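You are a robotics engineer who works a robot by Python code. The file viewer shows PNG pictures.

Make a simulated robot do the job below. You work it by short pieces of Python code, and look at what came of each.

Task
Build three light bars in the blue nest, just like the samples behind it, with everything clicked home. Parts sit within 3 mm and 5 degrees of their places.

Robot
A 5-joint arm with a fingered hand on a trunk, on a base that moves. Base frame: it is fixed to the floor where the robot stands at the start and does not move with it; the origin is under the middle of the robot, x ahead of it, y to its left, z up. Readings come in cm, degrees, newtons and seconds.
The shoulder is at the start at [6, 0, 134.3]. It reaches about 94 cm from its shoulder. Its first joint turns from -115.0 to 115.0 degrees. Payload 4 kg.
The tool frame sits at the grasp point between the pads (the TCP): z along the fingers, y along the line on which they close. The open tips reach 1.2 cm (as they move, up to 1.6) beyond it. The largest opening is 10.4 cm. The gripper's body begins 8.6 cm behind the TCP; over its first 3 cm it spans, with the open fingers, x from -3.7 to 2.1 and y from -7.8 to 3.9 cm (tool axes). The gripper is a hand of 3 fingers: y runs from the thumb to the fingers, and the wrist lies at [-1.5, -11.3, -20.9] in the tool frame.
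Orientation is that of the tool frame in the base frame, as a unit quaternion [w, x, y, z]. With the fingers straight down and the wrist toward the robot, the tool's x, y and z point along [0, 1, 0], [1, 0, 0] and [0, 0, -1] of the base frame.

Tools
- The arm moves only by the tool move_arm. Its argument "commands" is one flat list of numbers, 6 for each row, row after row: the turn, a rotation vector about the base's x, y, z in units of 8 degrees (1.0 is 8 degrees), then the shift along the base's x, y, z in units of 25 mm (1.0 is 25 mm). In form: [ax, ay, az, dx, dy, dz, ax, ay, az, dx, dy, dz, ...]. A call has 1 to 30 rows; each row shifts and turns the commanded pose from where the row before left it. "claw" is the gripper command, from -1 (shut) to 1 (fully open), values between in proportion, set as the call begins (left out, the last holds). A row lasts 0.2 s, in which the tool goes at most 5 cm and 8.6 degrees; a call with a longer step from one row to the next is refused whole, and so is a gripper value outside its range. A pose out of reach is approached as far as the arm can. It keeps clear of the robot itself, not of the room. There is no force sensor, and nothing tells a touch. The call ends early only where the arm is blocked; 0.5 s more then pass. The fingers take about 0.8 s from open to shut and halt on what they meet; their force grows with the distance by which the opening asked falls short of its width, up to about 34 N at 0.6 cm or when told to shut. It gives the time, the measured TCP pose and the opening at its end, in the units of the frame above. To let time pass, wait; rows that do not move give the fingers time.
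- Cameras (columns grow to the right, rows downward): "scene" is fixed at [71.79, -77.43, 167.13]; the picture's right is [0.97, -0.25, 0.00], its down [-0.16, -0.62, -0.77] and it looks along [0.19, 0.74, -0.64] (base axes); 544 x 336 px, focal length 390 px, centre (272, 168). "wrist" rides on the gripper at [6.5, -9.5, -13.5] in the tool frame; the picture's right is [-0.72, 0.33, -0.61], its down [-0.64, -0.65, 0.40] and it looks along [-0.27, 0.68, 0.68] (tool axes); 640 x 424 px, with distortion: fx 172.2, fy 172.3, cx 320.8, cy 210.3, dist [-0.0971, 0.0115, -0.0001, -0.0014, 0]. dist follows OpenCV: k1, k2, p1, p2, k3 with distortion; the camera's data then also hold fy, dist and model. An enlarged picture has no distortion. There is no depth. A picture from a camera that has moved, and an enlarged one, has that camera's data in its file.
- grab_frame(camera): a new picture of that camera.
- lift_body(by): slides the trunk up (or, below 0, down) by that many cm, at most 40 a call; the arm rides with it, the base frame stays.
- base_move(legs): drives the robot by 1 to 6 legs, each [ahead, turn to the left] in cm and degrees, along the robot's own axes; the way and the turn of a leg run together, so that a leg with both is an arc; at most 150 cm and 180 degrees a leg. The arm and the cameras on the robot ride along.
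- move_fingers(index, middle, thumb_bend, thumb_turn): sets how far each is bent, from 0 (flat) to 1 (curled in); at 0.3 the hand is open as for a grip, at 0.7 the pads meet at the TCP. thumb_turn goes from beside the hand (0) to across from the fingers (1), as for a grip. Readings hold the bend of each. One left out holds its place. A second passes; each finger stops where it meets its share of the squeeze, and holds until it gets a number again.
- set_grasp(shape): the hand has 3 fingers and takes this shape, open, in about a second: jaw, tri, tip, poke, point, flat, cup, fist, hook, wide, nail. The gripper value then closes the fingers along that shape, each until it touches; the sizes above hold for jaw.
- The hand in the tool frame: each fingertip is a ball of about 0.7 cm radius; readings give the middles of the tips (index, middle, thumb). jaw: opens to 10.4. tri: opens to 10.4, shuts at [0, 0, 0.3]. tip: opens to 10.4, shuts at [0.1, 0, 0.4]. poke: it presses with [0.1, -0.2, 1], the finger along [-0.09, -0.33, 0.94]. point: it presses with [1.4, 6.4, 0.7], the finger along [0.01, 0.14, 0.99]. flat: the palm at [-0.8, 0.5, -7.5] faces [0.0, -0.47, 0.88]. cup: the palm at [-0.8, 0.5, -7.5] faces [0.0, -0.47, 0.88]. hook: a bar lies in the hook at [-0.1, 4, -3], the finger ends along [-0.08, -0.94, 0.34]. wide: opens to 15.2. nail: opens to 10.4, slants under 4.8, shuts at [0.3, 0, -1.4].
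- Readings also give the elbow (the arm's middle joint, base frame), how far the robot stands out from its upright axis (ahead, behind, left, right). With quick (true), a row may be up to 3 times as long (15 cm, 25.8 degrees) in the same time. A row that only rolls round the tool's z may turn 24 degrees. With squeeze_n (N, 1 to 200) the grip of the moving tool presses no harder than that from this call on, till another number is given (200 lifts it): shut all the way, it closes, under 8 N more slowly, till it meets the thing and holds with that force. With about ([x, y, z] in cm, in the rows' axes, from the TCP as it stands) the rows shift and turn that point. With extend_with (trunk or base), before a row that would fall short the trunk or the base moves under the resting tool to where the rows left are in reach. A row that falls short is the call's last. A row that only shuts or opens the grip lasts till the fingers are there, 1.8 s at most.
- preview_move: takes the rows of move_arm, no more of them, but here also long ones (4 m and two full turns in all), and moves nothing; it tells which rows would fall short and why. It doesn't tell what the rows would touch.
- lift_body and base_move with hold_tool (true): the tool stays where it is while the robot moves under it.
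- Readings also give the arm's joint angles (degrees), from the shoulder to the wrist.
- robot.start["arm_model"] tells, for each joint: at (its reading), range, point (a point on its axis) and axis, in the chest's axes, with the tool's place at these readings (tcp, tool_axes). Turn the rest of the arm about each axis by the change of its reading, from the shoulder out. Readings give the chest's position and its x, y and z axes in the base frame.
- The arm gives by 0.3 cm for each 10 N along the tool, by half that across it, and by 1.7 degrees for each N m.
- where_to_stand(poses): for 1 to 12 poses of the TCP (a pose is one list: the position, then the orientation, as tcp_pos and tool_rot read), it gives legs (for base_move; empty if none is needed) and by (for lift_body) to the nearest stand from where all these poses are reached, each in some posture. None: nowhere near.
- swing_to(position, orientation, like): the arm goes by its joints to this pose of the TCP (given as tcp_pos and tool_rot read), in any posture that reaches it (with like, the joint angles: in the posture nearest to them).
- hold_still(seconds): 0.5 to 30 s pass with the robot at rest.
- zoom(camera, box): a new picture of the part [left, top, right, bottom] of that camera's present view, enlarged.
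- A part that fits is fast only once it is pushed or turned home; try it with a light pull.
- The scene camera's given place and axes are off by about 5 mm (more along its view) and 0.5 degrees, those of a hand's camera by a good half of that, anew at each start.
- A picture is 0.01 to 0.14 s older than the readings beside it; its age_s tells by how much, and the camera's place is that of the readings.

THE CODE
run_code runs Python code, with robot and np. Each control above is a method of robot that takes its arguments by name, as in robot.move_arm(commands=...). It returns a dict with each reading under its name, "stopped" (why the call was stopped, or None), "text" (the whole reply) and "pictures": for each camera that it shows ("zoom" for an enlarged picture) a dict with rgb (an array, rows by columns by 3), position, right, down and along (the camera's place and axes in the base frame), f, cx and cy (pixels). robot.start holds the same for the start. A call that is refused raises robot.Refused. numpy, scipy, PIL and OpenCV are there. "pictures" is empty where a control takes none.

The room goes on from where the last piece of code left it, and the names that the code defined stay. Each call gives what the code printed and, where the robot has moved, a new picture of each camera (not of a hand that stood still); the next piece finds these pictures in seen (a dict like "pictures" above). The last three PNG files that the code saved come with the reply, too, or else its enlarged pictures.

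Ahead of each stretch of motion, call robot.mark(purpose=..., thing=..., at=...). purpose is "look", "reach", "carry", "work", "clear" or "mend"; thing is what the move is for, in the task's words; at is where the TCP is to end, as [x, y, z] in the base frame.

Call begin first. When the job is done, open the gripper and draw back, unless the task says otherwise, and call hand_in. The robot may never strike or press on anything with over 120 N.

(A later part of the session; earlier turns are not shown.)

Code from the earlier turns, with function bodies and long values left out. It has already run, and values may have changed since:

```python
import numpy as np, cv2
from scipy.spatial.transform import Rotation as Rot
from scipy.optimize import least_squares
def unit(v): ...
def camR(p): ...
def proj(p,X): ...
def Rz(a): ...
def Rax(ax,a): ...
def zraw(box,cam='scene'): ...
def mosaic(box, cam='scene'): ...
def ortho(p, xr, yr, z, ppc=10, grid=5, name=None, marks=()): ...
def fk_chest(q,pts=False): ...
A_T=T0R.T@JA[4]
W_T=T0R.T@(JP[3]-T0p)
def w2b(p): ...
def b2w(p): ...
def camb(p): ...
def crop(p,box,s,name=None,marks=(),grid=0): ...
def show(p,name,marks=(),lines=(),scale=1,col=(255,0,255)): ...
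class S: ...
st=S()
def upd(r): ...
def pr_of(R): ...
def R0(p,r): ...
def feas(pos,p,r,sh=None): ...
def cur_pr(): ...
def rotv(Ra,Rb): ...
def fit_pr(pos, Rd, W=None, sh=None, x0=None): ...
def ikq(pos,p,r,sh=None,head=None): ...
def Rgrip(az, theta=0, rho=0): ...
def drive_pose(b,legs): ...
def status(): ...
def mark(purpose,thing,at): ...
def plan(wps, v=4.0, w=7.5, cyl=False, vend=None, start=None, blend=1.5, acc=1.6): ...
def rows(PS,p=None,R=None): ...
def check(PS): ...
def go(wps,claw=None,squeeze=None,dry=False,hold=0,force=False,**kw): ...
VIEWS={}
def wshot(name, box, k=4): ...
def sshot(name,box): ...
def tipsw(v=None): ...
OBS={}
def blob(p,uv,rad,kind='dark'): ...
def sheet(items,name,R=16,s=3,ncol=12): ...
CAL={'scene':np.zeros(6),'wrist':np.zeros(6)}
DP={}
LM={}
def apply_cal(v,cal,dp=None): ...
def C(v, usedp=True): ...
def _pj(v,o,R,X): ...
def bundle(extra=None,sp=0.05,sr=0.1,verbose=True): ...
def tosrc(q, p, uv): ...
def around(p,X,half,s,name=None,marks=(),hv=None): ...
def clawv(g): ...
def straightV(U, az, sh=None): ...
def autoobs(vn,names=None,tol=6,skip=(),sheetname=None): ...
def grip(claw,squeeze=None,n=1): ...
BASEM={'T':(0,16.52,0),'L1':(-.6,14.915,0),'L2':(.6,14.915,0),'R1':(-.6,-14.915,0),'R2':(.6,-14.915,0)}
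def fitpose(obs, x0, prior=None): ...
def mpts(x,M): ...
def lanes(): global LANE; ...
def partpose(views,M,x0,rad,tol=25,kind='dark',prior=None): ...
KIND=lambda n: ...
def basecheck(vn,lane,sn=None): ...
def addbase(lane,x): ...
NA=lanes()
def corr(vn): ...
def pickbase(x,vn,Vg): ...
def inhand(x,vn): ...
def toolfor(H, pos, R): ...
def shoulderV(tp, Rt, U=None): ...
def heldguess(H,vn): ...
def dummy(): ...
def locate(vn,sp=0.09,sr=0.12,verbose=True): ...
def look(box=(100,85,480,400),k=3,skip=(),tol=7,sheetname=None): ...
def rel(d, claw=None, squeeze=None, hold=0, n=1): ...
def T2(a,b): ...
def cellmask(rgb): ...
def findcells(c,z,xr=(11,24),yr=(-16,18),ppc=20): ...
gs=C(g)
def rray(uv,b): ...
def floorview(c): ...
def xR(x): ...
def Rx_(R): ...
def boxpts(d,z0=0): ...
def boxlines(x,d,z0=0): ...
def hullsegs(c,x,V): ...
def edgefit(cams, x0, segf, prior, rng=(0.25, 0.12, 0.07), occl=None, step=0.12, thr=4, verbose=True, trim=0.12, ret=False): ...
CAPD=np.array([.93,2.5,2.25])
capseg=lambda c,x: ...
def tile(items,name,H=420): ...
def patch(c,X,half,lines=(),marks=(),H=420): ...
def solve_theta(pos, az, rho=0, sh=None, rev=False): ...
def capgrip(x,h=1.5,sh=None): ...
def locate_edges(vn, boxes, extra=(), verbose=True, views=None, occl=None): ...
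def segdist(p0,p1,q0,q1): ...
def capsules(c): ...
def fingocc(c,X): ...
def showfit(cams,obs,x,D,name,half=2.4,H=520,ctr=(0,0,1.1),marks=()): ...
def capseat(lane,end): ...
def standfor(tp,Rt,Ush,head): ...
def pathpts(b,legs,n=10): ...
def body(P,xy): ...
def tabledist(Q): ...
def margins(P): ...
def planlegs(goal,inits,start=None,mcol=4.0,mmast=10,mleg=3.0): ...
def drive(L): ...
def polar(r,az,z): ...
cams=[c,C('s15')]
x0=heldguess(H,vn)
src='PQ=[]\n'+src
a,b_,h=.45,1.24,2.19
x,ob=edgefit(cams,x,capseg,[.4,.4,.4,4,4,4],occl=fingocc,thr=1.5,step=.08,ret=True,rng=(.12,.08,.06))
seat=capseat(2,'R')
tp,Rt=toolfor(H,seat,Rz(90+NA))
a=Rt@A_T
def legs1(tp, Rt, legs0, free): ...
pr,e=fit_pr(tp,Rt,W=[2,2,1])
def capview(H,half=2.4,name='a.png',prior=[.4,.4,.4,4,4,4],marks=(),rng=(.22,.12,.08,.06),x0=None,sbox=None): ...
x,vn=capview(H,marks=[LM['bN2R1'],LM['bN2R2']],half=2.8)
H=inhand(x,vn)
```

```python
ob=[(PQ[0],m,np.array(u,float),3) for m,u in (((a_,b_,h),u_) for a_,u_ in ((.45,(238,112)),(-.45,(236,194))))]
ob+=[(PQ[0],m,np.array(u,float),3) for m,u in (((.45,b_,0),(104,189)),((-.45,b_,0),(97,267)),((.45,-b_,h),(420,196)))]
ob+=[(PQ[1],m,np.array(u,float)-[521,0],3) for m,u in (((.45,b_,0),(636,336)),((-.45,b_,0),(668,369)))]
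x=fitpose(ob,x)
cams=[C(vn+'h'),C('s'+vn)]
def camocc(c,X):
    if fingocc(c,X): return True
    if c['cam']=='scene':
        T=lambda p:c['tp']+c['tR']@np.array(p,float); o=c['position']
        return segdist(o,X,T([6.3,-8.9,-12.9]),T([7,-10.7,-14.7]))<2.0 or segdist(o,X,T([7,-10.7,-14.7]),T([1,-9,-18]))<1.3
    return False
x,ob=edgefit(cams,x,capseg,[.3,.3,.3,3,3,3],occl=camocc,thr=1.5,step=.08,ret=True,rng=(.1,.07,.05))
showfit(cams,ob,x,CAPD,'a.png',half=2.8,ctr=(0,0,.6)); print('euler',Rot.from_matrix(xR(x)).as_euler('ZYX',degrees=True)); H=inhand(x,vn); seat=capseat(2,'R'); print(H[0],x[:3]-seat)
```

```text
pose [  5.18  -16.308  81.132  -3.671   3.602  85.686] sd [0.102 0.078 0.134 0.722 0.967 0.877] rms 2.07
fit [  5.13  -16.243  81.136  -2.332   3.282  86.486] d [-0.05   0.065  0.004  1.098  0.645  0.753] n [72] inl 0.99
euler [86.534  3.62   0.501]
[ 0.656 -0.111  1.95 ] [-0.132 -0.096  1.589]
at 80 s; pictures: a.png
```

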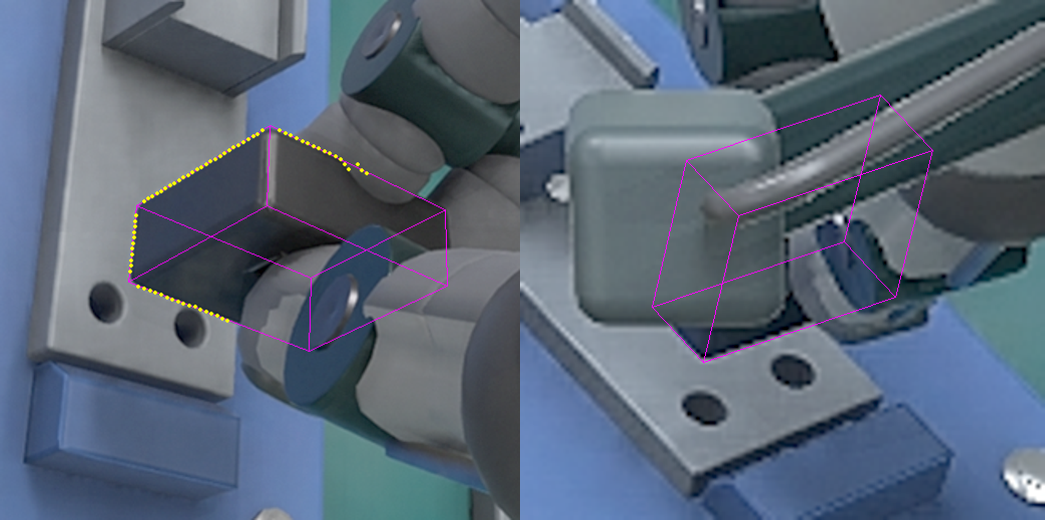

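```python
def aim(H,pos,R,W=[2,2,1],vn=None):
    # reachable tool pose (in read coordinates) that puts the held part's origin at pos, turned as near R as the arm allows
    tp,Rt=toolfor(H,pos,R); pr=None
    for i in range(3):
        pr,e=fit_pr(tp,Rt,W=W,x0=cur_pr() if pr is None else pr); Rf=feas(tp,*pr)[0]; tp=pos-Rf@H[0]
    print('aim',tp,pr,'turn left',e); return tp-(corr(vn) if vn else 0),pr
t,pr=aim(H,seat+[0.04,0,.6],Rz(90+NA),vn=vn)
go([(t,*pr)],v=1.0)
def capview(H,half=2.4,name='a.png',prior=[.3,.3,.3,3,3,3],marks=(),rng=(.22,.12,.08,.05),x0=None,scene=True):
    vn=look((190,110,420,330),k=4,skip=SKIP)
    wshot(vn+'h',[255,195,361,285],6)['pose']=vn; c=C(vn+'h'); cams=[c]
    if scene:
        u,v=proj(gs,st.p); sn='s'+vn; sshot(sn,[int(u)-44,int(v)-27,int(u)+44,int(v)+27]); cs=C(sn); cs['tp']=c['tp']; cs['tR']=c['tR']; cams=[c,cs]
    x,ob=edgefit(cams,heldguess(H,vn) if x0 is None else x0,capseg,prior,occl=camocc,thr=1.5,step=.08,ret=True,rng=rng)
    showfit(cams,ob,x,CAPD,name,half=half,marks=marks,ctr=(0,0,.6)); print('euler',Rot.from_matrix(xR(x)).as_euler('ZYX',degrees=True),'tips',st.tips.tolist(),'tcp',c['tp']); return x,vn
SKIP=['n2','bN2L2','bN0T','bN1T','bN2T','g0','g1','g2','bN2R1','bN2R2']
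x,vn=capview(H,marks=[LM['bN2R1'],LM['bN2R2']]); print(x[:3]-seat); H=inhand(x,vn); print(H[0])
```

```text
aim [  5.684 -16.508  82.139] [44.346 -6.583] turn left [-0.45  -0.89  -3.818]
go 2 rows: tcp [  5.456 -16.576  81.97 ] err [-0.219 -0.099 -0.116] [ 0.202 -0.132  0.142] gap 0.56 stop None
["joints allow a turn about the tool's z of: [0.0, 0.0]"]
locate w30 3 pts dp [ 0.017 -0.094 -0.16  -0.117  0.018 -0.035] sd [0.052 0.059 0.061] rms 0.29
fit [  5.05  -16.328  79.883  -1.798   2.06   86.422] d [-0.044 -0.022  0.065 -2.078  1.232 -0.092] n [57] inl 0.98
euler [86.438  2.48   0.091] tips [[0.45, 0.77, 0.35], [-1.14, 0.8, 0.26], [0.08, -0.84, 0.22]] tcp [  5.473 -16.67   81.81 ]
[-0.212 -0.181  0.336]
[ 0.682 -0.138  1.877]
at 80 s; pictures: scene, wrist, a.png
```

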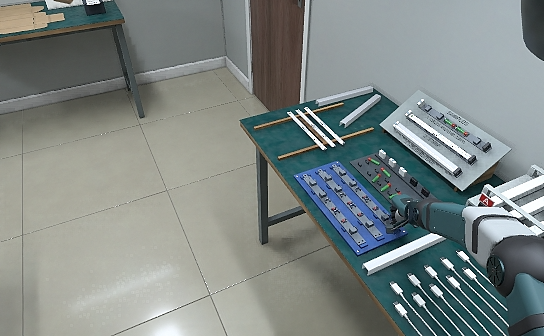

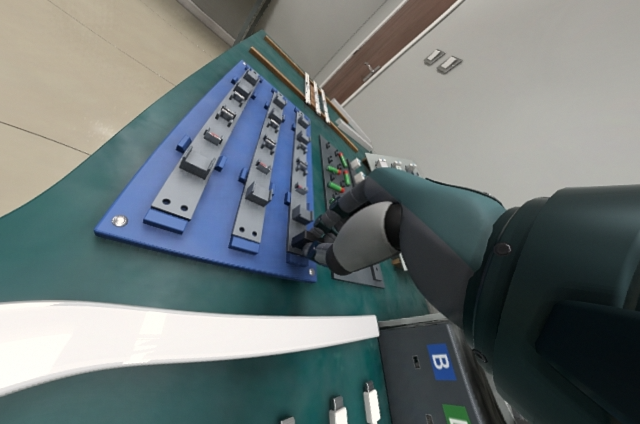

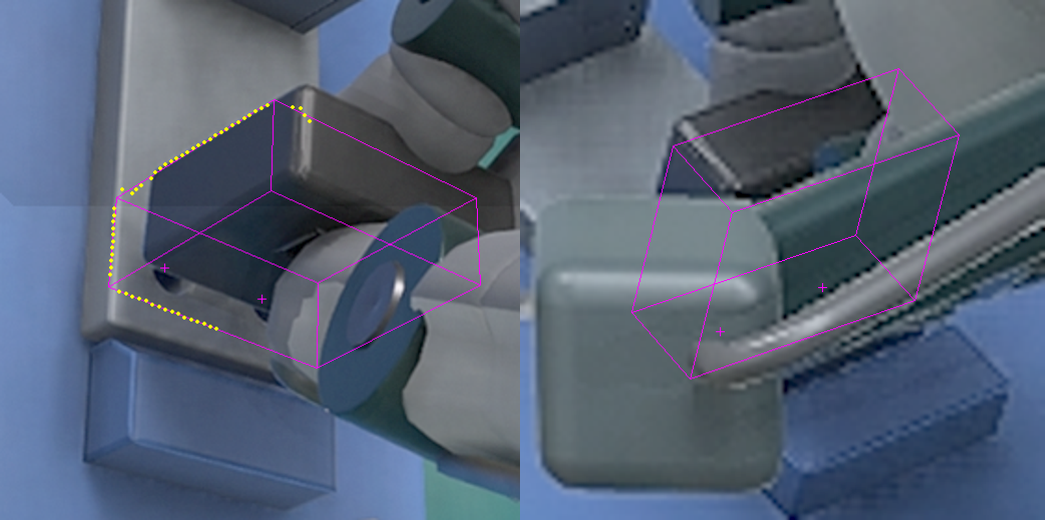

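```python
old=[dict(q) for q in PQ]
wshot(vn+'b',[105,150,265,256],4)['pose']=vn; print(autoobs(vn+'b',['n4','bN0R1','bN0R2','bN1R1','bN1R2'],tol=12)); locate(vn)
cams=[C(vn+'h'),C('s'+vn)]; cams[1].update(tp=cams[0]['tp'],tR=cams[0]['tR'])
ob=[(cams[0],m,tosrc(old[0],cams[0],u),1) for m,u in (((.45,b_,h),(305,83)),((-.45,b_,h),(300,178)),((.45,b_,0),(151,173)),((-.45,b_,0),(142,262)),((.45,-b_,h),(517,189)))]
ob+=[(cams[1],m,tosrc(old[1],cams[1],np.array(u)-[521,0]),.6) for m,u in (((.45,b_,h),(677,121)),((-.45,b_,h),(738,188)))]
x=fitpose(ob,x)
x,ob=edgefit(cams,x,capseg,[.1,.1,.1,2,2,2],occl=camocc,thr=1.5,step=.08,ret=True,rng=(.08,.06,.05))
showfit(cams,ob,x,CAPD,'a.png',ctr=(0,0,.6),marks=[LM['bN2R1'],LM['bN2R2']]); print('euler',Rot.from_matrix(xR(x)).as_euler('ZYX',degrees=True)); H=inhand(x,vn); print(H[0],x[:3]-seat,cams[0]['tp'])
```

```text
['bN0R1', 'bN0R2', 'bN1R1', 'bN1R2']
locate w30 7 pts dp [-0.086 -0.144 -0.136 -0.131 -0.01  -0.141] sd [0.005 0.011 0.02 ] rms 0.42
pose [  5.006 -16.316  80.361  -0.561  -2.094  84.786] sd [0.057 0.044 0.066 0.413 0.506 0.457] rms 0.8
fit [  5.012 -16.29   80.361  -0.683  -2.68   84.932] d [ 0.007  0.026  0.     0.275 -0.469  0.153] n [72, 7] inl 0.95
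euler [84.973 -1.38  -2.107]
[0.62  0.035 1.447] [-0.25  -0.143  0.814] [  5.369 -16.72   81.834]
at 80 s; pictures: a.png
```

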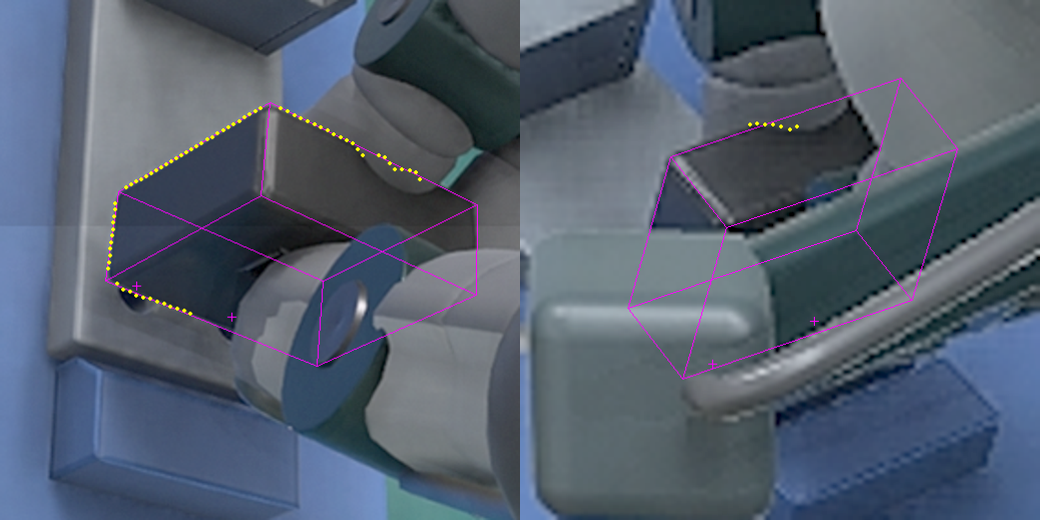

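```python
c=cams[0]; X=LM['bN2R1']+[0,0,.2]; pp=c['f']/((X-c['position'])@c['along']); q=around(c,X,1.1*pp,300/(1.1*pp)); q['rgb']=(255*(np.clip(q['rgb']/140.,0,1))**.6).astype(np.uint8)
def circ(X,r,n=24): t=np.linspace(0,2*np.pi,n+1); return np.c_[X[0]+r*np.cos(t),X[1]+r*np.sin(t),X[2]+0*t]
pin=[x[:3]+xR(x)@[0,.6,-d] for d in (0,.2,.4,.6,.8)]
i1=show(q,None,pin,[circ(LM['bN2R1'],.23)])
c=C('s14'); xx=np.array([23.477,-14.581,82.867,-0.201,2.261,1.343]); X=xx[:3]+[0,-.5,0]; pp=c['f']/((X-c['position'])@c['along']); q=around(c,X,1.3*pp,300/(1.3*pp)); q['rgb']=(255*(np.clip(q['rgb']/160.,0,1))**.6).astype(np.uint8)
i2=show(q,None,[xx[:3]+xR(xx)@[0,-.6,-d] for d in (0,.2,.4,.6,.8)],boxlines(xx,CAPD))
tile([i1,i2],'a.png',600)
```

```text
at 80 s; pictures: a.png
```

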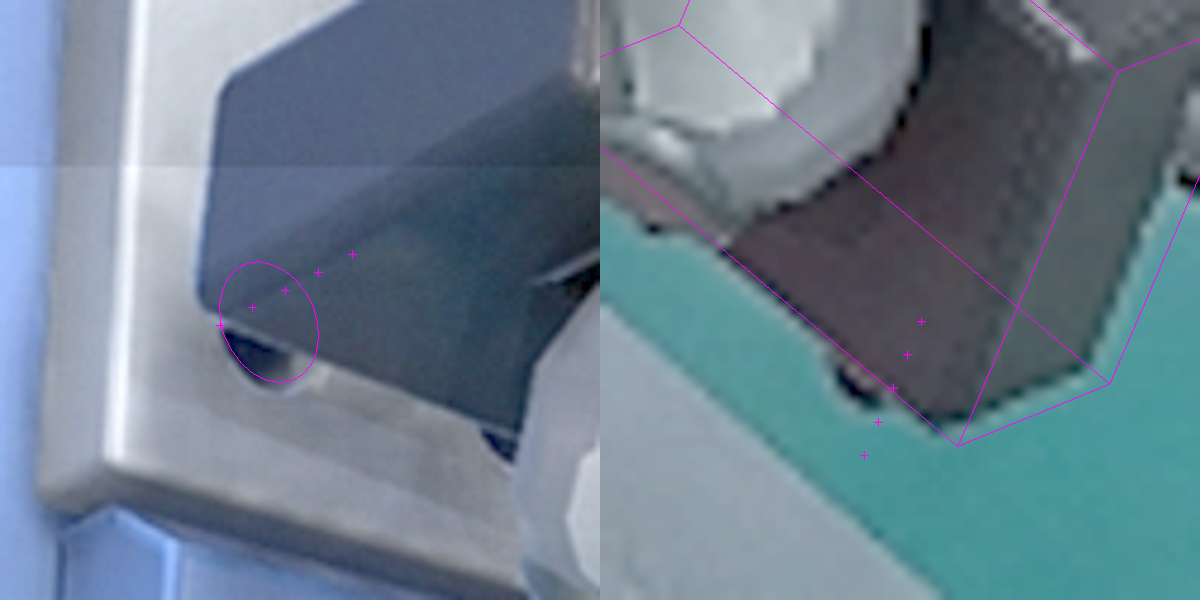

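```python
for n in ['w1','w5','w23','w24','w27','w28','w28h','w29','w29h','w30','w30h','w30b']:
    v=VIEWS[n]; print(n,v['tR'].T@(v['position']-v['tp']),(v['tR'].T@camR(v))[:,2])
r=robot.grab_frame(camera='wrist'); print(r.keys()); print(r['text']); print(st.r['tcp_pos'],st.r['clock']); dummy()
```

```text
w1 [  6.529  -9.605 -13.498] [-0.268  0.685  0.677]
w5 [  6.373  -9.554 -13.436] [-0.269  0.684  0.678]
w23 [  6.313  -9.46  -13.551] [-0.267  0.684  0.679]
w24 [  6.422  -9.357 -13.338] [-0.267  0.685  0.678]
w27 [  6.534  -9.563 -13.481] [-0.27   0.685  0.677]
w28 [  6.425  -9.475 -13.462] [-0.268  0.684  0.678]
w28h [  6.425  -9.475 -13.462] [-0.268  0.684  0.678]
w29 [  6.576  -9.551 -13.413] [-0.269  0.683  0.679]
w29h [  6.576  -9.551 -13.413] [-0.269  0.683  0.679]
w30 [  6.47   -9.305 -13.64 ] [-0.268  0.684  0.678]
w30h [  6.47   -9.305 -13.64 ] [-0.268  0.684  0.678]
w30b [  6.47   -9.305 -13.64 ] [-0.268  0.684  0.678]
dict_keys(['stopped', 'text', 'taken', 'pictures'])
taken
[125.52, -13.74, 81.97] 80.4
at 80 s; pictures: a.png
```

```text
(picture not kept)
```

```python
WV=[v for n,v in VIEWS.items() if v['cam']=='wrist' and 'pose' not in v]
MO=np.mean([v['tR'].T@(v['position']-v['tp']) for v in WV],0); MR=Rot.from_matrix([v['tR'].T@camR(v) for v in WV]).mean().as_matrix(); print(MO,len(WV),np.std([v['tR'].T@(v['position']-v['tp']) for v in WV],0))
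def retie(v):
    if 'rp' in v: return
    v['rp']=v['tp'].copy(); v['rR']=v['tR'].copy(); v['tR']=camR(v)@MR.T; v['tp']=v['position']-v['tR']@MO
for v in VIEWS.values():
    if v['cam']=='wrist': retie(v)
src=open('lib7.py').read().replace("VIEWS={}","pass").replace("cam='wrist')\n    VIEWS[name]=out","cam='wrist',shape=st.r['shape']); retie(out)\n    VIEWS[name]=out").replace("cam='scene')","cam='scene',shape=st.r['shape'])"); open('lib7.py','w').write(src); exec(src)
def corr(vn): return C(vn)['tp']-VIEWS[vn]['rp']
# the plain readings also tell where the hand was
def readres(P):
    return None
src=open('lib9.py').read().replace("CAL={'scene':np.zeros(6),'wrist':np.zeros(6)}; DP={}; LM={}; TIPOBS=[]","pass").replace("(dp/[sp,sp,sp,sr,sr,sr]).ravel()]","((dp-PR)/[sp,sp,sp,sr,sr,sr]).ravel()]").replace("    def res(x,lab=None):","    PR=np.array([dpprior(n) for n in P])\n    def res(x,lab=None):")
src+='''
def dpprior(n):
    v=VIEWS[n] if n in VIEWS else [w for w in VIEWS.values() if w.get('pose')==n][0]
    return np.r_[v['rp']-v['tp'],rotv(v['rR'],v['tR'])]/2
'''
open('lib9.py','w').write(src); exec(src)
src=open('lib11.py').read().replace("r=[dp/[sp,sp,sp,sr,sr,sr]]","r=[(dp-dpprior(pose))/[sp,sp,sp,sr,sr,sr]]").replace("NV=[20]","pass").replace("sp=0.09,sr=0.12","sp=0.06,sr=0.09"); open('lib11.py','w').write(src); exec(src)
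for k in [k for k in OBS if k[0] in('w28','w29','w30') and (k[1][0]=='g' or k[1].endswith('T') or k[1] in('n2',) or 'L' in k[1])]: del OBS[k]
bundle(sp=0.06,sr=0.09)
seat=capseat(2,'R'); print(seat)
for n,Hh,sn in (('w27',(np.array([.06,.05,1.9]),Rgrip(.2,7.77).T@Rz(1.3)@Rax([0,1,0],2.2)),'s14'),('w28h',(np.array([.43,.07,1.95]),np.array([[.398,.914,-.075],[.916,-.392,.088],[.051,-.104,-.993]])),'s15'),('w30h',(np.array([.55,-.05,1.75]),H[1]),None)):
    U_,_,V_=np.linalg.svd(Hh[1]); Hh=(Hh[0],U_@V_)
    for two in (0,1):
        if two and not sn: continue
        cams=[C(n)]
        if two: cs=C(sn); cs.update(tp=cams[0]['tp'],tR=cams[0]['tR']); cams.append(cs)
        xx=edgefit(cams,heldguess(Hh,n),capseg,[.5,.5,.5,4,4,4],occl=fingocc,thr=1.5,step=.08,rng=(.2,.1,.06,.05),verbose=False); print(n,two,inhand(xx,n)[0],xx[:3]-seat)
dummy()
```

```text
[  6.403  -9.558 -13.459] 21 [0.089 0.106 0.071]
scene [ 0.099  0.142 -0.663 -0.259  0.072  0.066] [0.186 0.126 0.208 0.064 0.096 0.054]
wrist [-0.045  0.263  0.279  0.043 -0.076  0.235] [0.05  0.05  0.098 0.076 0.05  0.049]
lm sd [0.052 0.054 0.107]
  w0 [ 0.047  0.05   0.014 -0.07  -0.037  0.11 ]
  w1 [ 0.018 -0.004 -0.021  0.043  0.076  0.008]
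  w10 [ 0.065  0.17  -0.017  0.047  0.028  0.053]
  w11 [ 0.083 -0.076 -0.002 -0.081  0.02   0.03 ]
  w2 [ 0.003 -0.029  0.006  0.05   0.019  0.02 ]
  w21 [ 0.049  0.011 -0.012 -0.001 -0.016 -0.016]
  w22 [-0.039 -0.049 -0.023 -0.053  0.046  0.002]
  w23 [-0.007  0.063 -0.099  0.002 -0.033 -0.02 ]
  w24 [-0.183 -0.015  0.043  0.026 -0.014 -0.082]
  w28 [ 0.03  -0.061 -0.001 -0.005 -0.03  -0.011]
  w29 [ 0.062 -0.022  0.055  0.044  0.    -0.011]
  w30 [-0.033 -0.129 -0.134 -0.05   0.055 -0.05 ]
  w4 [-0.004  0.06   0.082  0.044 -0.08  -0.015]
  w5 [-0.036 -0.018 -0.03   0.017  0.02  -0.039]
  w6 [ 0.102  0.045  0.043 -0.042 -0.097 -0.018]
  w7 [ 0.026  0.067  0.1    0.007 -0.035  0.034]
  w8 [ 0.104 -0.053  0.02  -0.05  -0.052 -0.052]
  w9 [-0.033  0.002  0.048 -0.014  0.029  0.029]
rms px 0.18790405665187804
   w1t tip0 [1.535 1.578]
   w1u tip2 [-0.329 -3.027]
   s1 tip0 [5.205 0.747]
   s1 tip1 [0.974 2.744]
   s1 tip2 [0.234 0.028]
[  5.273 -16.097  79.523]
w27 0 [ 0.155 -0.052  1.975] [18.169  1.642  3.301]
w27 1 [ 0.164 -0.087  1.917] [18.134  1.659  3.358]
w28h 0 [ 0.509 -0.026  1.952] [ -6.975 -19.518   9.414]
w28h 1 [ 0.497 -0.025  1.962] [ -6.962 -19.517   9.405]
w30h 0 [ 0.574 -0.095  1.822] [-0.148 -0.036  0.674]
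at 80 s; pictures: a.png
```

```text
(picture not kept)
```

```python
x=xx; H=inhand(x,'w30h'); print(Rot.from_matrix(xR(x)).as_euler('ZYX',degrees=True))
def steps(D,claw=None,squeeze=None,hold=0):
    p,r=cur_pr(); q=st.p.copy(); Ra=feas(q,p,r)[0]; c=[]
    for d in D:
        q2=q+np.array(d,float); Rb=feas(q2,p,r)[0]; c+=rows([(q2,Rb)],q,Ra); q,Ra=q2,Rb
    a={}
    if claw is not None: a['claw']=float(claw)
    if squeeze is not None: a['squeeze_n']=float(squeeze)
    p0=st.p.copy(); upd(robot.move_arm(commands=c+[0.]*6*hold,**a)); print('steps: tcp',st.p,'moved',st.p-p0,'asked',np.sum(D,0),'gap',st.gap,st.r['stopped'],'t',st.r['clock'])
mark('work','black end cap',st.p+[.13,.04,-.7])
steps([(.14,.04,-.1),(0,0,-.2),(0,0,-.2),(0,0,-.2)])
def capview(H,half=2.4,name='a.png',prior=[.25,.25,.25,3,3,3],marks=(),rng=(.2,.12,.08,.05),x0=None,scene=True,box=(105,110,420,330)):
    vn=look(box,k=4,skip=SKIP,tol=10)
    wshot(vn+'h',[255,195,361,285],6)['pose']=vn; c=C(vn+'h'); cams=[c]
    if scene:
        u,v=proj(gs,st.p); sn='s'+vn; sshot(sn,[int(u)-44,int(v)-27,int(u)+44,int(v)+27]); cs=C(sn); cs['tp']=c['tp']; cs['tR']=c['tR']; cams=[c,cs]
    x,ob=edgefit(cams,heldguess(H,vn) if x0 is None else x0,capseg,prior,occl=camocc,thr=1.5,step=.08,ret=True,rng=rng)
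    showfit(cams,ob,x,CAPD,name,half=half,marks=marks,ctr=(0,0,.6)); print('euler',Rot.from_matrix(xR(x)).as_euler('ZYX',degrees=True),'tips',st.tips.tolist(),'tcp',c['tp']); return x,vn
SKIP+=['bN0L1','bN0L2','bN1L1','bN1L2','bN2L1','n1']
x,vn=capview(H); print(x[:3]-seat); H=inhand(x,vn); print(H[0])
```

```text
[85.669 -0.86  -1.603]
steps: tcp [  5.787 -16.295  81.72 ] moved [ 0.331  0.281 -0.25 ] asked [ 0.14  0.04 -0.7 ] gap 0.44 None t 81.7
locate w31 7 pts dp [ 0.093  0.036 -0.076 -0.059  0.001 -0.04 ] sd [0.005 0.01  0.016] rms 0.26
fit [  5.33  -15.926  80.003   1.831   1.496  87.374] d [-0.068  0.031  0.091 -0.659  3.867  1.861] n [79, 2] inl 0.94
euler [87.382 -0.166  2.135] tips [[0.61, 0.75, 0.4], [-1.14, 0.8, 0.26], [-0.05, -0.72, 0.15]] tcp [  5.71  -16.299  81.768]
[0.058 0.17  0.48 ]
[ 0.641 -0.079  1.727]
at 82 s; pictures: scene, wrist, a.png
```

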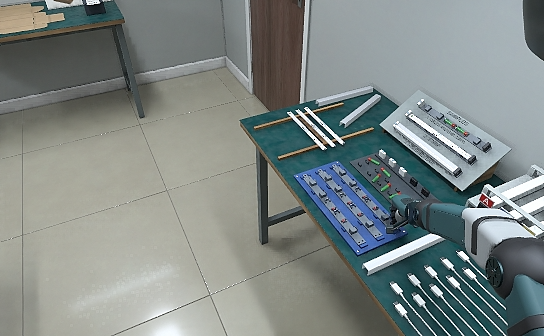

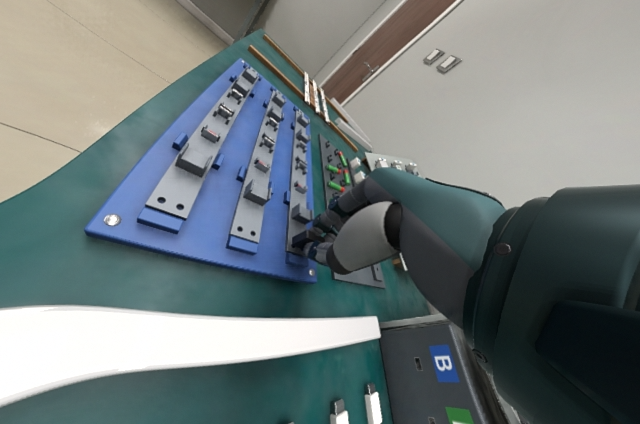

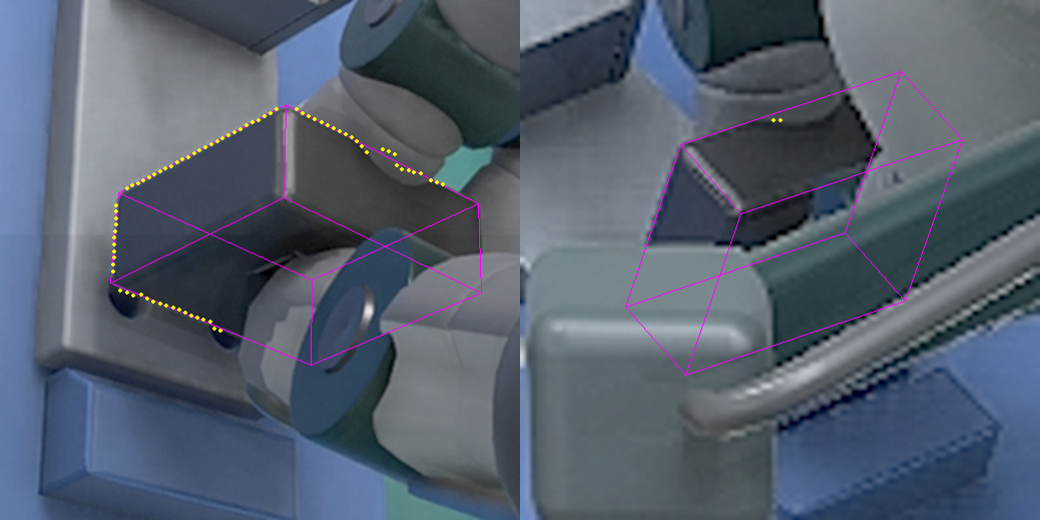

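```python
steps([(0,0,.15),(0,-.03,.1),(0,-.03,.05)])
x,vn=capview(H); print(x[:3]-seat); H=inhand(x,vn); print(H[0])
```

```text
steps: tcp [  5.711 -16.321  81.86 ] moved [-0.076 -0.026  0.14 ] asked [ 0.   -0.06  0.3 ] gap 0.42 None t 82.5
locate w32 8 pts dp [ 0.013 -0.069  0.006 -0.011 -0.016  0.022] sd [0.005 0.009 0.014] rms 0.3
fit [  5.327 -15.941  79.961   1.917   0.769  87.675] d [ 0.012  0.039 -0.084  0.602 -0.41   0.272] n [81] inl 0.98
euler [87.673 -0.7    1.734] tips [[0.71, 0.77, 0.38], [-1.14, 0.8, 0.26], [-0.05, -0.72, 0.15]] tcp [  5.694 -16.349  81.811]
[0.054 0.156 0.438]
[ 0.653 -0.052  1.815]
at 83 s; pictures: scene, wrist, a.png
```

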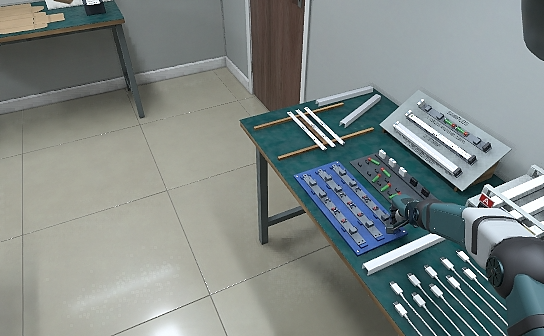

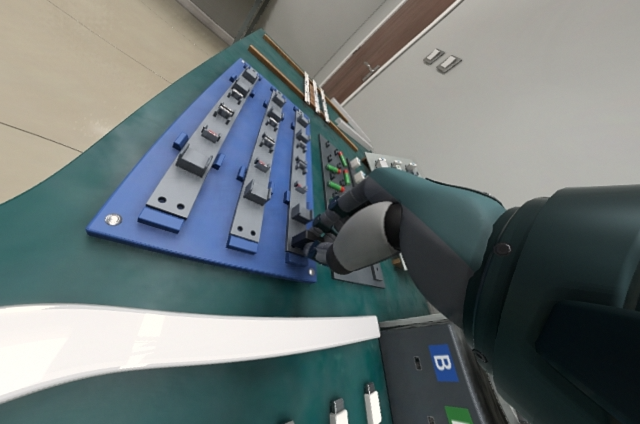

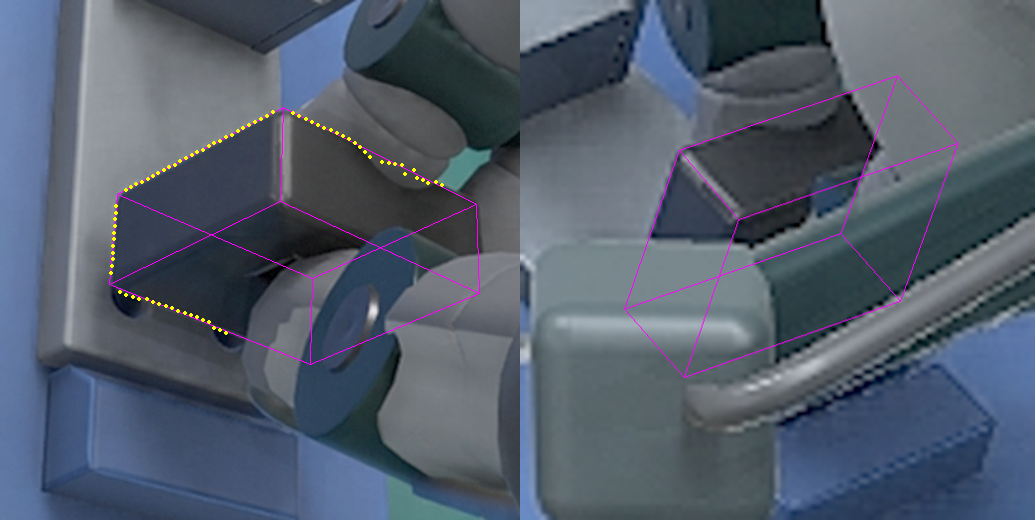

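```python
steps([(-.02,-.07,0.03),(-.02,-.07,0),(-.01,-.06,-.03)])
x,vn=capview(H,scene=False); print(x[:3]-seat); H=inhand(x,vn); print(H[0])
```

```text
steps: tcp [  5.611 -16.668  81.7  ] moved [-0.1   -0.347 -0.16 ] asked [-0.05 -0.2   0.  ] gap 0.4 None t 83.3
locate w33 5 pts dp [ 0.102  0.096  0.065 -0.007  0.039 -0.082] sd [0.015 0.021 0.033] rms 0.27
fit [  5.295 -16.152  79.776   0.997  -2.185  88.89 ] d [ 0.06   0.012 -0.032  1.4   -2.531  1.208] n [71] inl 0.99
euler [88.915 -2.038 -0.739] tips [[0.56, 0.68, 0.36], [-1.14, 0.8, 0.26], [-0.06, -0.75, 0.08]] tcp [  5.603 -16.568  81.659]
[ 0.022 -0.055  0.253]
[ 0.605 -0.023  1.856]
at 83 s; pictures: scene, wrist, a.png
```

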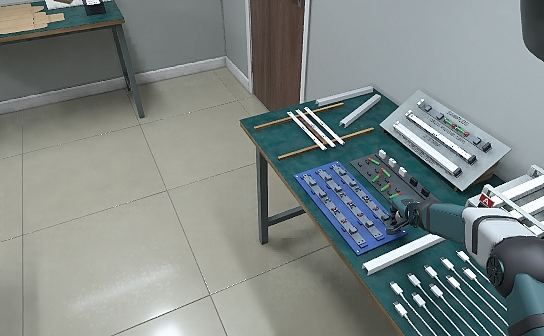

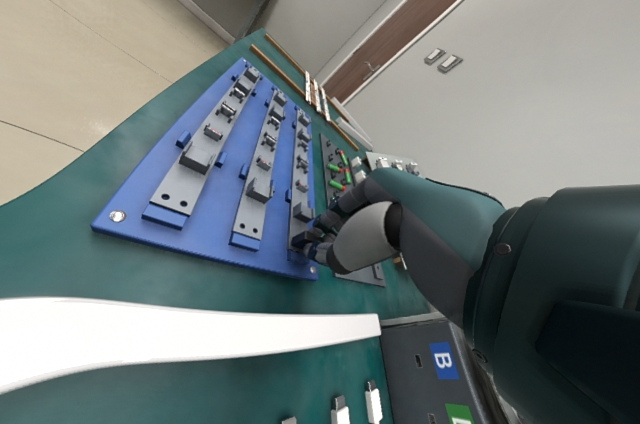

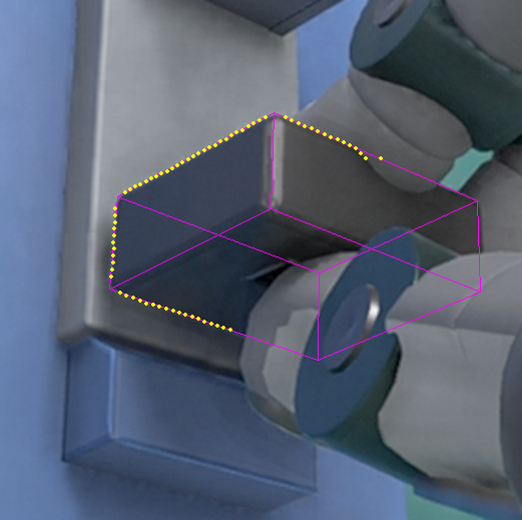

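```python
steps([(0,0,-.25),(0,0,-.25),(0,0,-.25)],hold=1)
x,vn=capview(H,scene=False); print(x[:3]-seat); H=inhand(x,vn); print(H[0])
```

```text
steps: tcp [  5.66  -16.627  81.37 ] moved [ 0.049  0.041 -0.33 ] asked [ 0.    0.   -0.75] gap 0.44 None t 84.4
locate w34 8 pts dp [ 0.047 -0.013  0.093 -0.051 -0.067 -0.027] sd [0.004 0.009 0.014] rms 0.37
fit [  5.312 -16.095  79.447   1.664   1.359  89.929] d [-0.03   0.05  -0.002 -2.018  2.802  1.084] n [68] inl 1.00
euler [89.935 -0.193  1.925] tips [[0.58, 0.8, 0.37], [-1.02, 0.74, 0.34], [0.08, -0.7, 0.22]] tcp [  5.646 -16.567  81.332]
[ 0.039  0.002 -0.076]
[0.653 0.01  1.86 ]
at 84 s; pictures: scene, wrist, a.png
```

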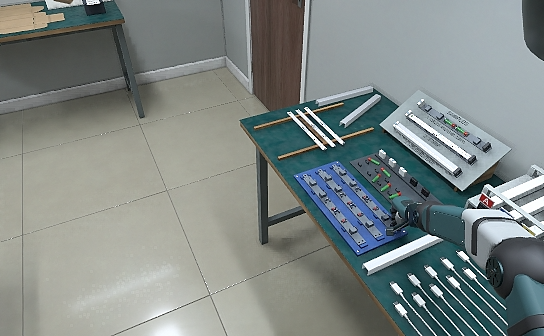

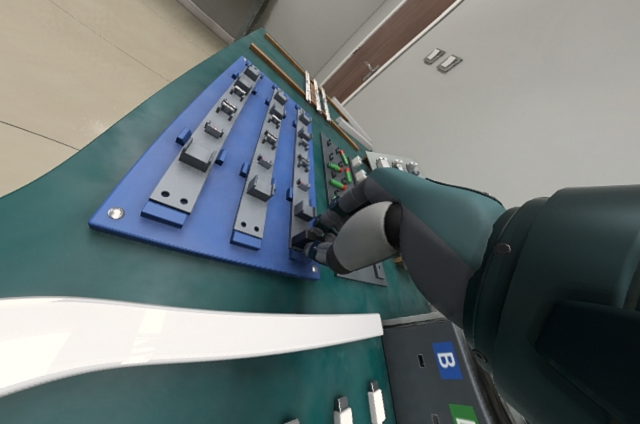

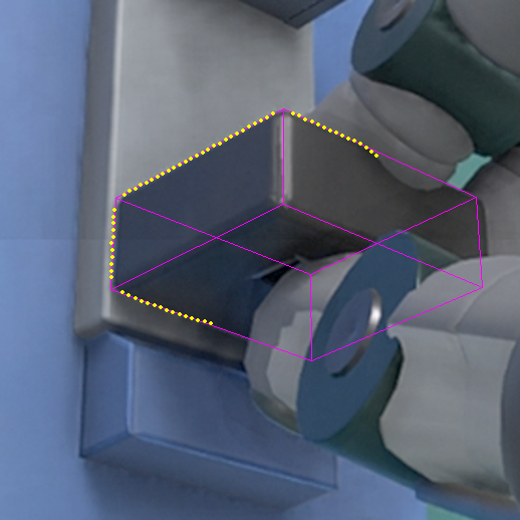

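```python
before=vn
steps([(0,0,.3),(0,0,.3),(0,0,.3)],hold=1)
x,vn=capview(H,scene=False); print(x[:3]-seat); H=inhand(x,vn)
def plateedges(lane):
    a=(capseat(lane,'L')+capseat(lane,'R'))/2; return np.r_[a-[0,0,.42],0,0,NA],np.array([2.56,31.15,.42])
tile([patch(C(n+'h'),seat,2.6,boxlines(*plateedges(2))) for n in (before,vn)],'a.png',520)
```

```text
steps: tcp [  5.681 -16.57   81.68 ] moved [0.022 0.057 0.31 ] asked [0.  0.  0.9] gap 0.32 None t 85.7
locate w35 5 pts dp [ 0.221  0.065 -0.06   0.069 -0.073 -0.045] sd [0.015 0.02  0.033] rms 0.24
fit [  5.417 -16.201  79.881   1.867  -2.109  88.68 ] d [ 0.046 -0.013 -0.077  2.586 -2.2   -1.253] n [70] inl 1.00
euler [88.698 -2.54  -0.126] tips [[0.49, 0.69, 0.39], [-1.17, 0.84, 0.33], [-0.04, -0.72, 0.22]] tcp [  5.709 -16.652  81.843]
[ 0.144 -0.105  0.357]
at 86 s; pictures: scene, wrist, a.png
```

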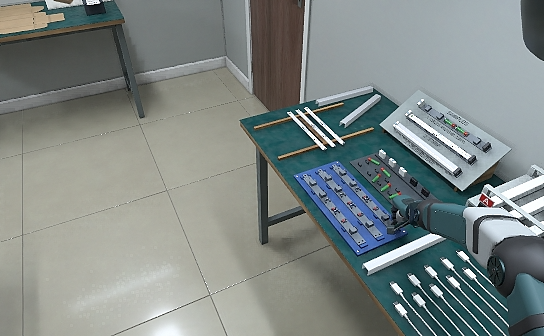

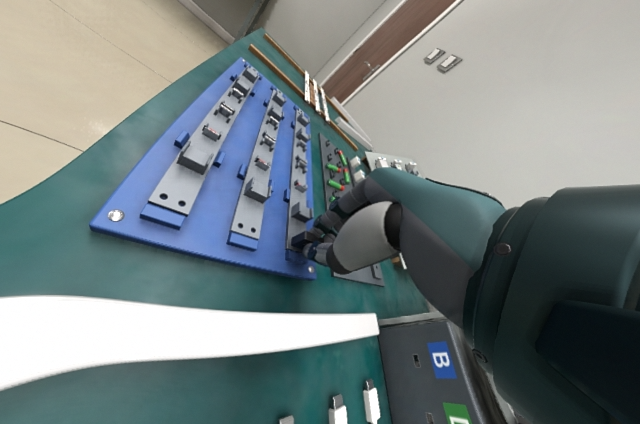

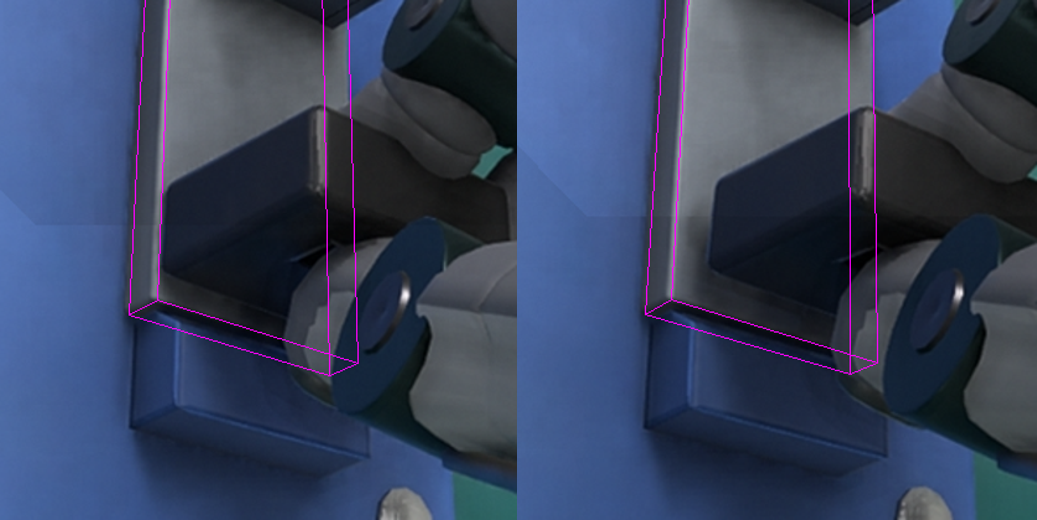

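```python
steps([(-.06,.06,-.25),(0,0,-.3),(0,0,-.3),(0,0,-.3),(0,0,-.25)],claw=-1,squeeze=32,hold=1)
x,vn=capview(H,scene=False); print(x[:3]-seat); H=inhand(x,vn); print(H[0])
tile([patch(C(n+'h'),seat,2.6,boxlines(*plateedges(2))) for n in (before,vn)],'a.png',520)
```

```text
steps: tcp [  5.573 -16.599  81.26 ] moved [-0.108 -0.029 -0.42 ] asked [-0.06  0.06 -1.4 ] gap 0.13 None t 87.0
locate w36 6 pts dp [ 0.117 -0.104  0.05   0.049 -0.082 -0.013] sd [0.006 0.012 0.018] rms 0.28
fit [  5.299 -16.093  79.456   0.489   2.982  93.676] d [-0.003 -0.079  0.126 -4.615  2.336  5.008] n [76] inl 1.00
euler [93.725  1.501  2.24 ] tips [[0.62, 0.74, 0.41], [-1.24, 0.61, 0.31], [-0.26, -0.55, 0.11]] tcp [  5.591 -16.483  81.289]
[ 0.027  0.004 -0.068]
[ 0.573 -0.047  1.808]
at 87 s; pictures: scene, wrist, a.png
```

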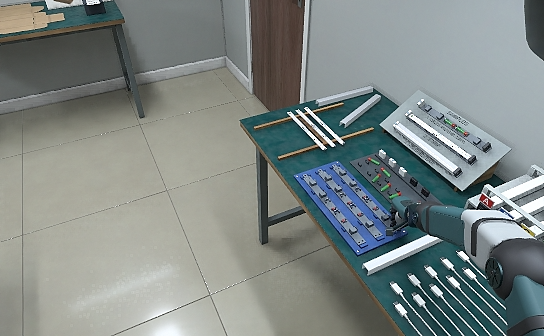

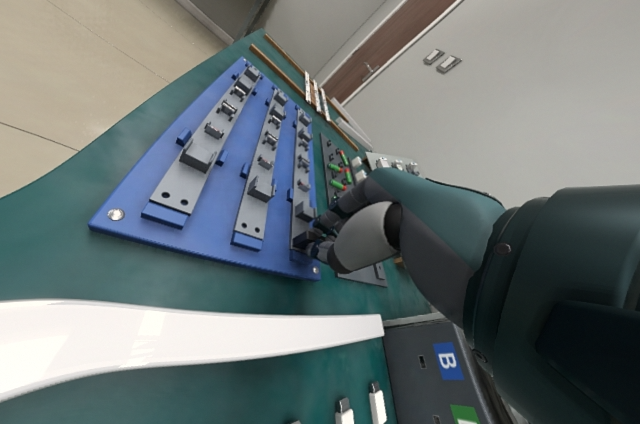

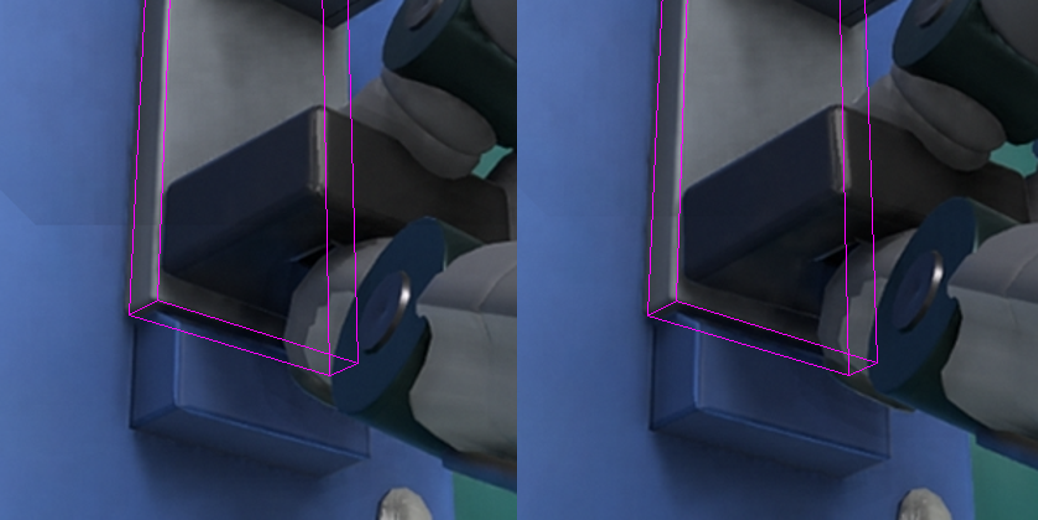

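```python
before=vn
steps([(0,0,.4),(0,0,.4),(0,0,.3),(0,0,.25)],claw=-1,squeeze=10,hold=1)
x,vn=capview(H,scene=False); print(x[:3]-seat); H=inhand(x,vn)
tile([patch(C(n+'h'),seat,2.6,boxlines(*plateedges(2))) for n in (before,vn)],'a.png',520)
```

```text
steps: tcp [  5.564 -16.597  81.69 ] moved [-0.01   0.002  0.43 ] asked [0.   0.   1.35] gap 0.25 None t 88.4
locate w37 5 pts dp [0.112 0.062 0.071 0.051 0.052 0.026] sd [0.015 0.02  0.033] rms 0.23
fit [  5.194 -16.075  79.754  -2.47   -2.158  91.079] d [-0.01   0.061 -0.147  2.022 -5.476 -2.561] n [82] inl 1.00
euler [91.095  0.226 -2.937] tips [[0.72, 0.97, 0.53], [-1.09, 0.56, 0.34], [0.07, -0.82, 0.19]] tcp [  5.51  -16.5    81.736]
[-0.078  0.022  0.231]
at 89 s; pictures: scene, wrist, a.png
```

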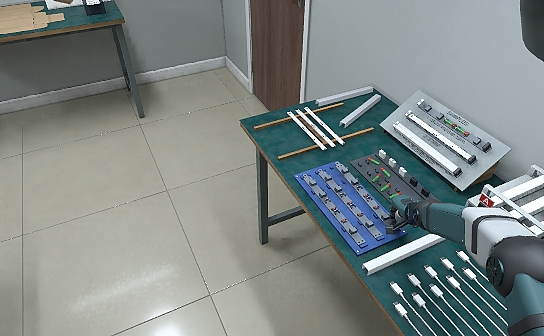

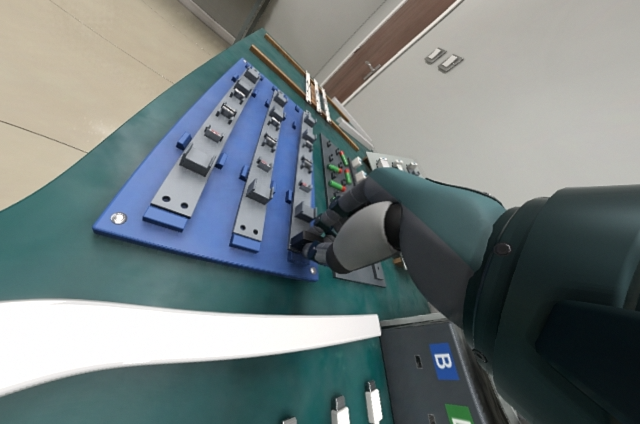

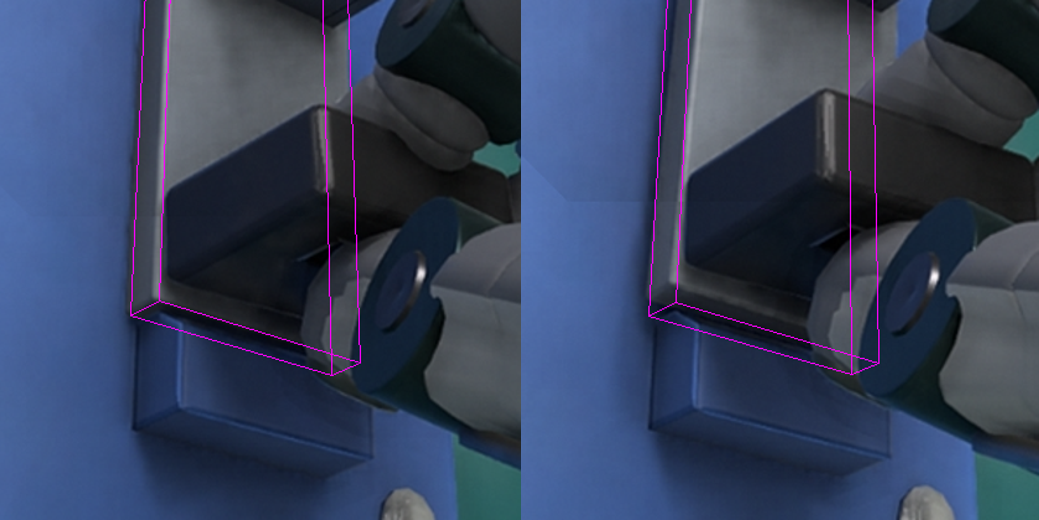

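```python
sshot('s20',[300,150,400,230]); cs=C('s20')
x0=np.r_[LANE[2]+[0,0,.5],0,0,NA]
q=around(cs,[5,11,80],130,4,'a.png',[LM['bN2'+k] for k in('T','L1','L2')],hv=90)
wshot(vn+'f',[255,95,361,200],6)['pose']=vn; show(C(vn+'f'),'b.png',[LM['bN2'+k] for k in('T','L1','L2')],boxlines(*plateedges(2)),scale=1.3)
```

```text
at 89 s; pictures: a.png, b.png
```

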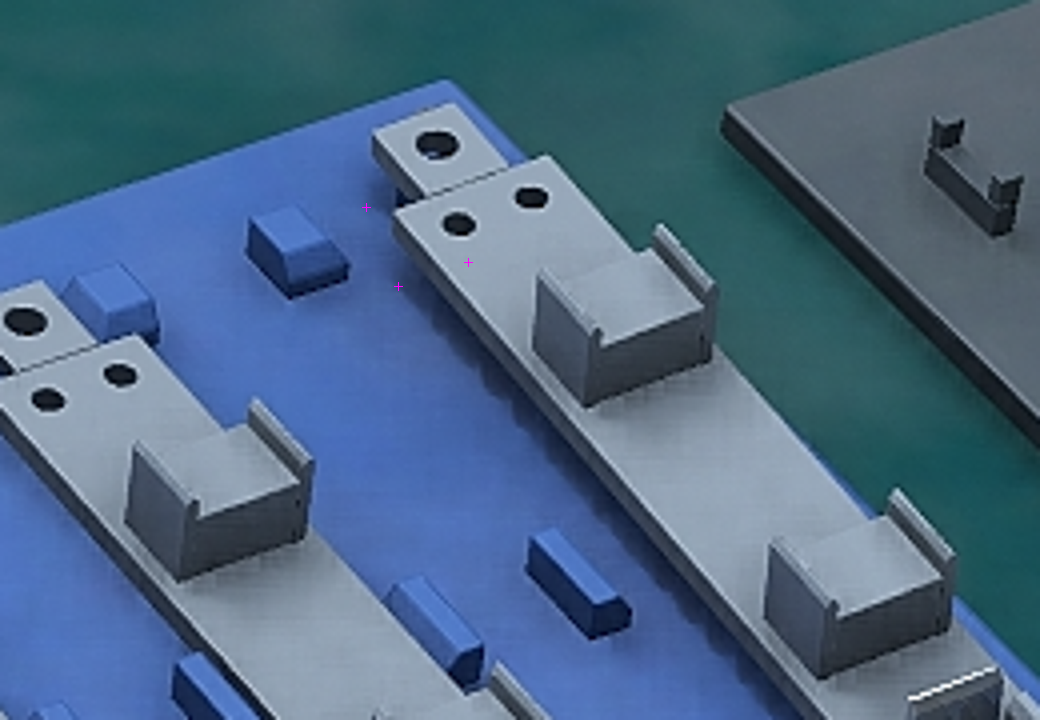

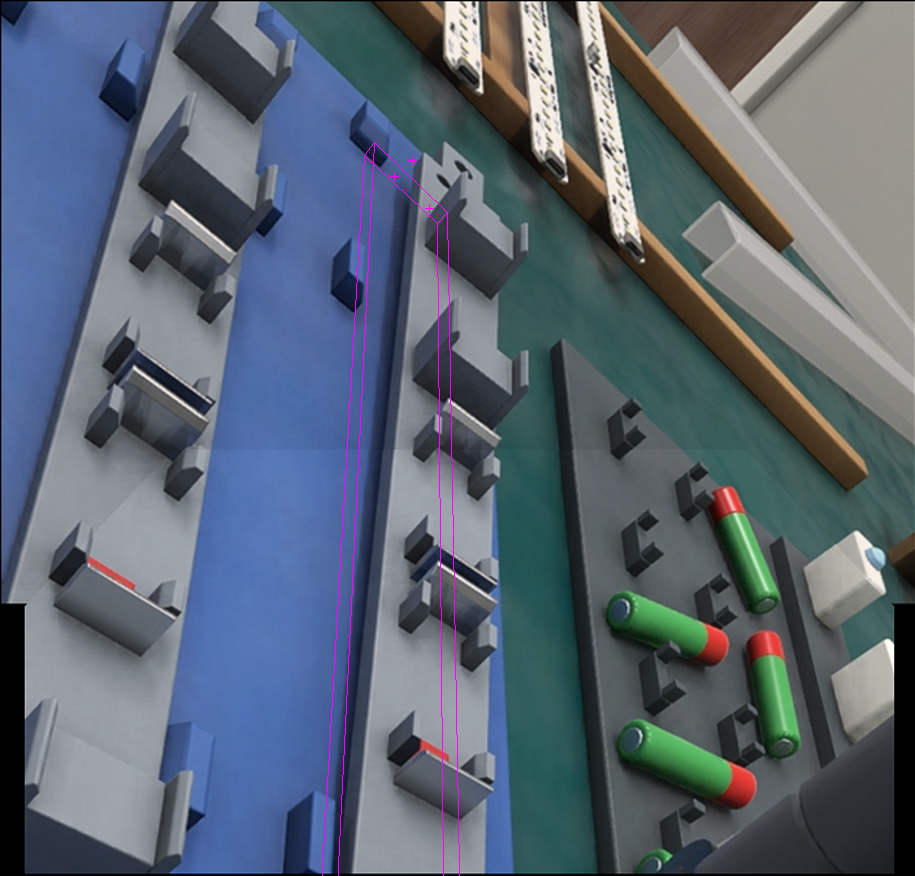

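```python
cf=C(vn+'f')
ob=[(cs,BASEM[n],blob(cs,tosrc(q,cs,u),5),.5) for n,u in (('T',(437,145)),('L1',(458,223)),('L2',(531,197)))]
ob+=[(cf,BASEM['L1'],np.array([443,180])/1.3,1.5),(cf,BASEM['T'],np.array([460,167])/1.3,1.5)]
def res(xp):
    r=[(proj(c,xp[:3]+xR(xp)@np.array(m,float))-uv)/s for c,m,uv,s in ob]
    return np.concatenate(r+[(xp[:3]+xR(xp)@[0,-14.915,0]-x[:3])/.08,[xp[4]/3]])
xp=least_squares(res,np.r_[LANE[2]+[.6,0,1],0,0,-2]).x; print(xp,mpts(xp,BASEM))
PL=np.array([2.56,31.15,.42]); xb=xp.copy(); xb[:3]-=xR(xp)@[0,0,.42]
show(cf,'a.png',[],boxlines(xb,PL),scale=1.0)
```

```text
[ 5.713 -1.27  80.028  1.011 -2.328 -1.995] {'T': array([ 6.282, 15.238, 80.331]), 'L1': array([ 5.628, 13.655, 80.277]), 'L2': array([ 6.826, 13.613, 80.325]), 'R1': array([  4.6  , -16.152,  79.73 ]), 'R2': array([  5.798, -16.195,  79.778])}
at 89 s; pictures: a.png
```

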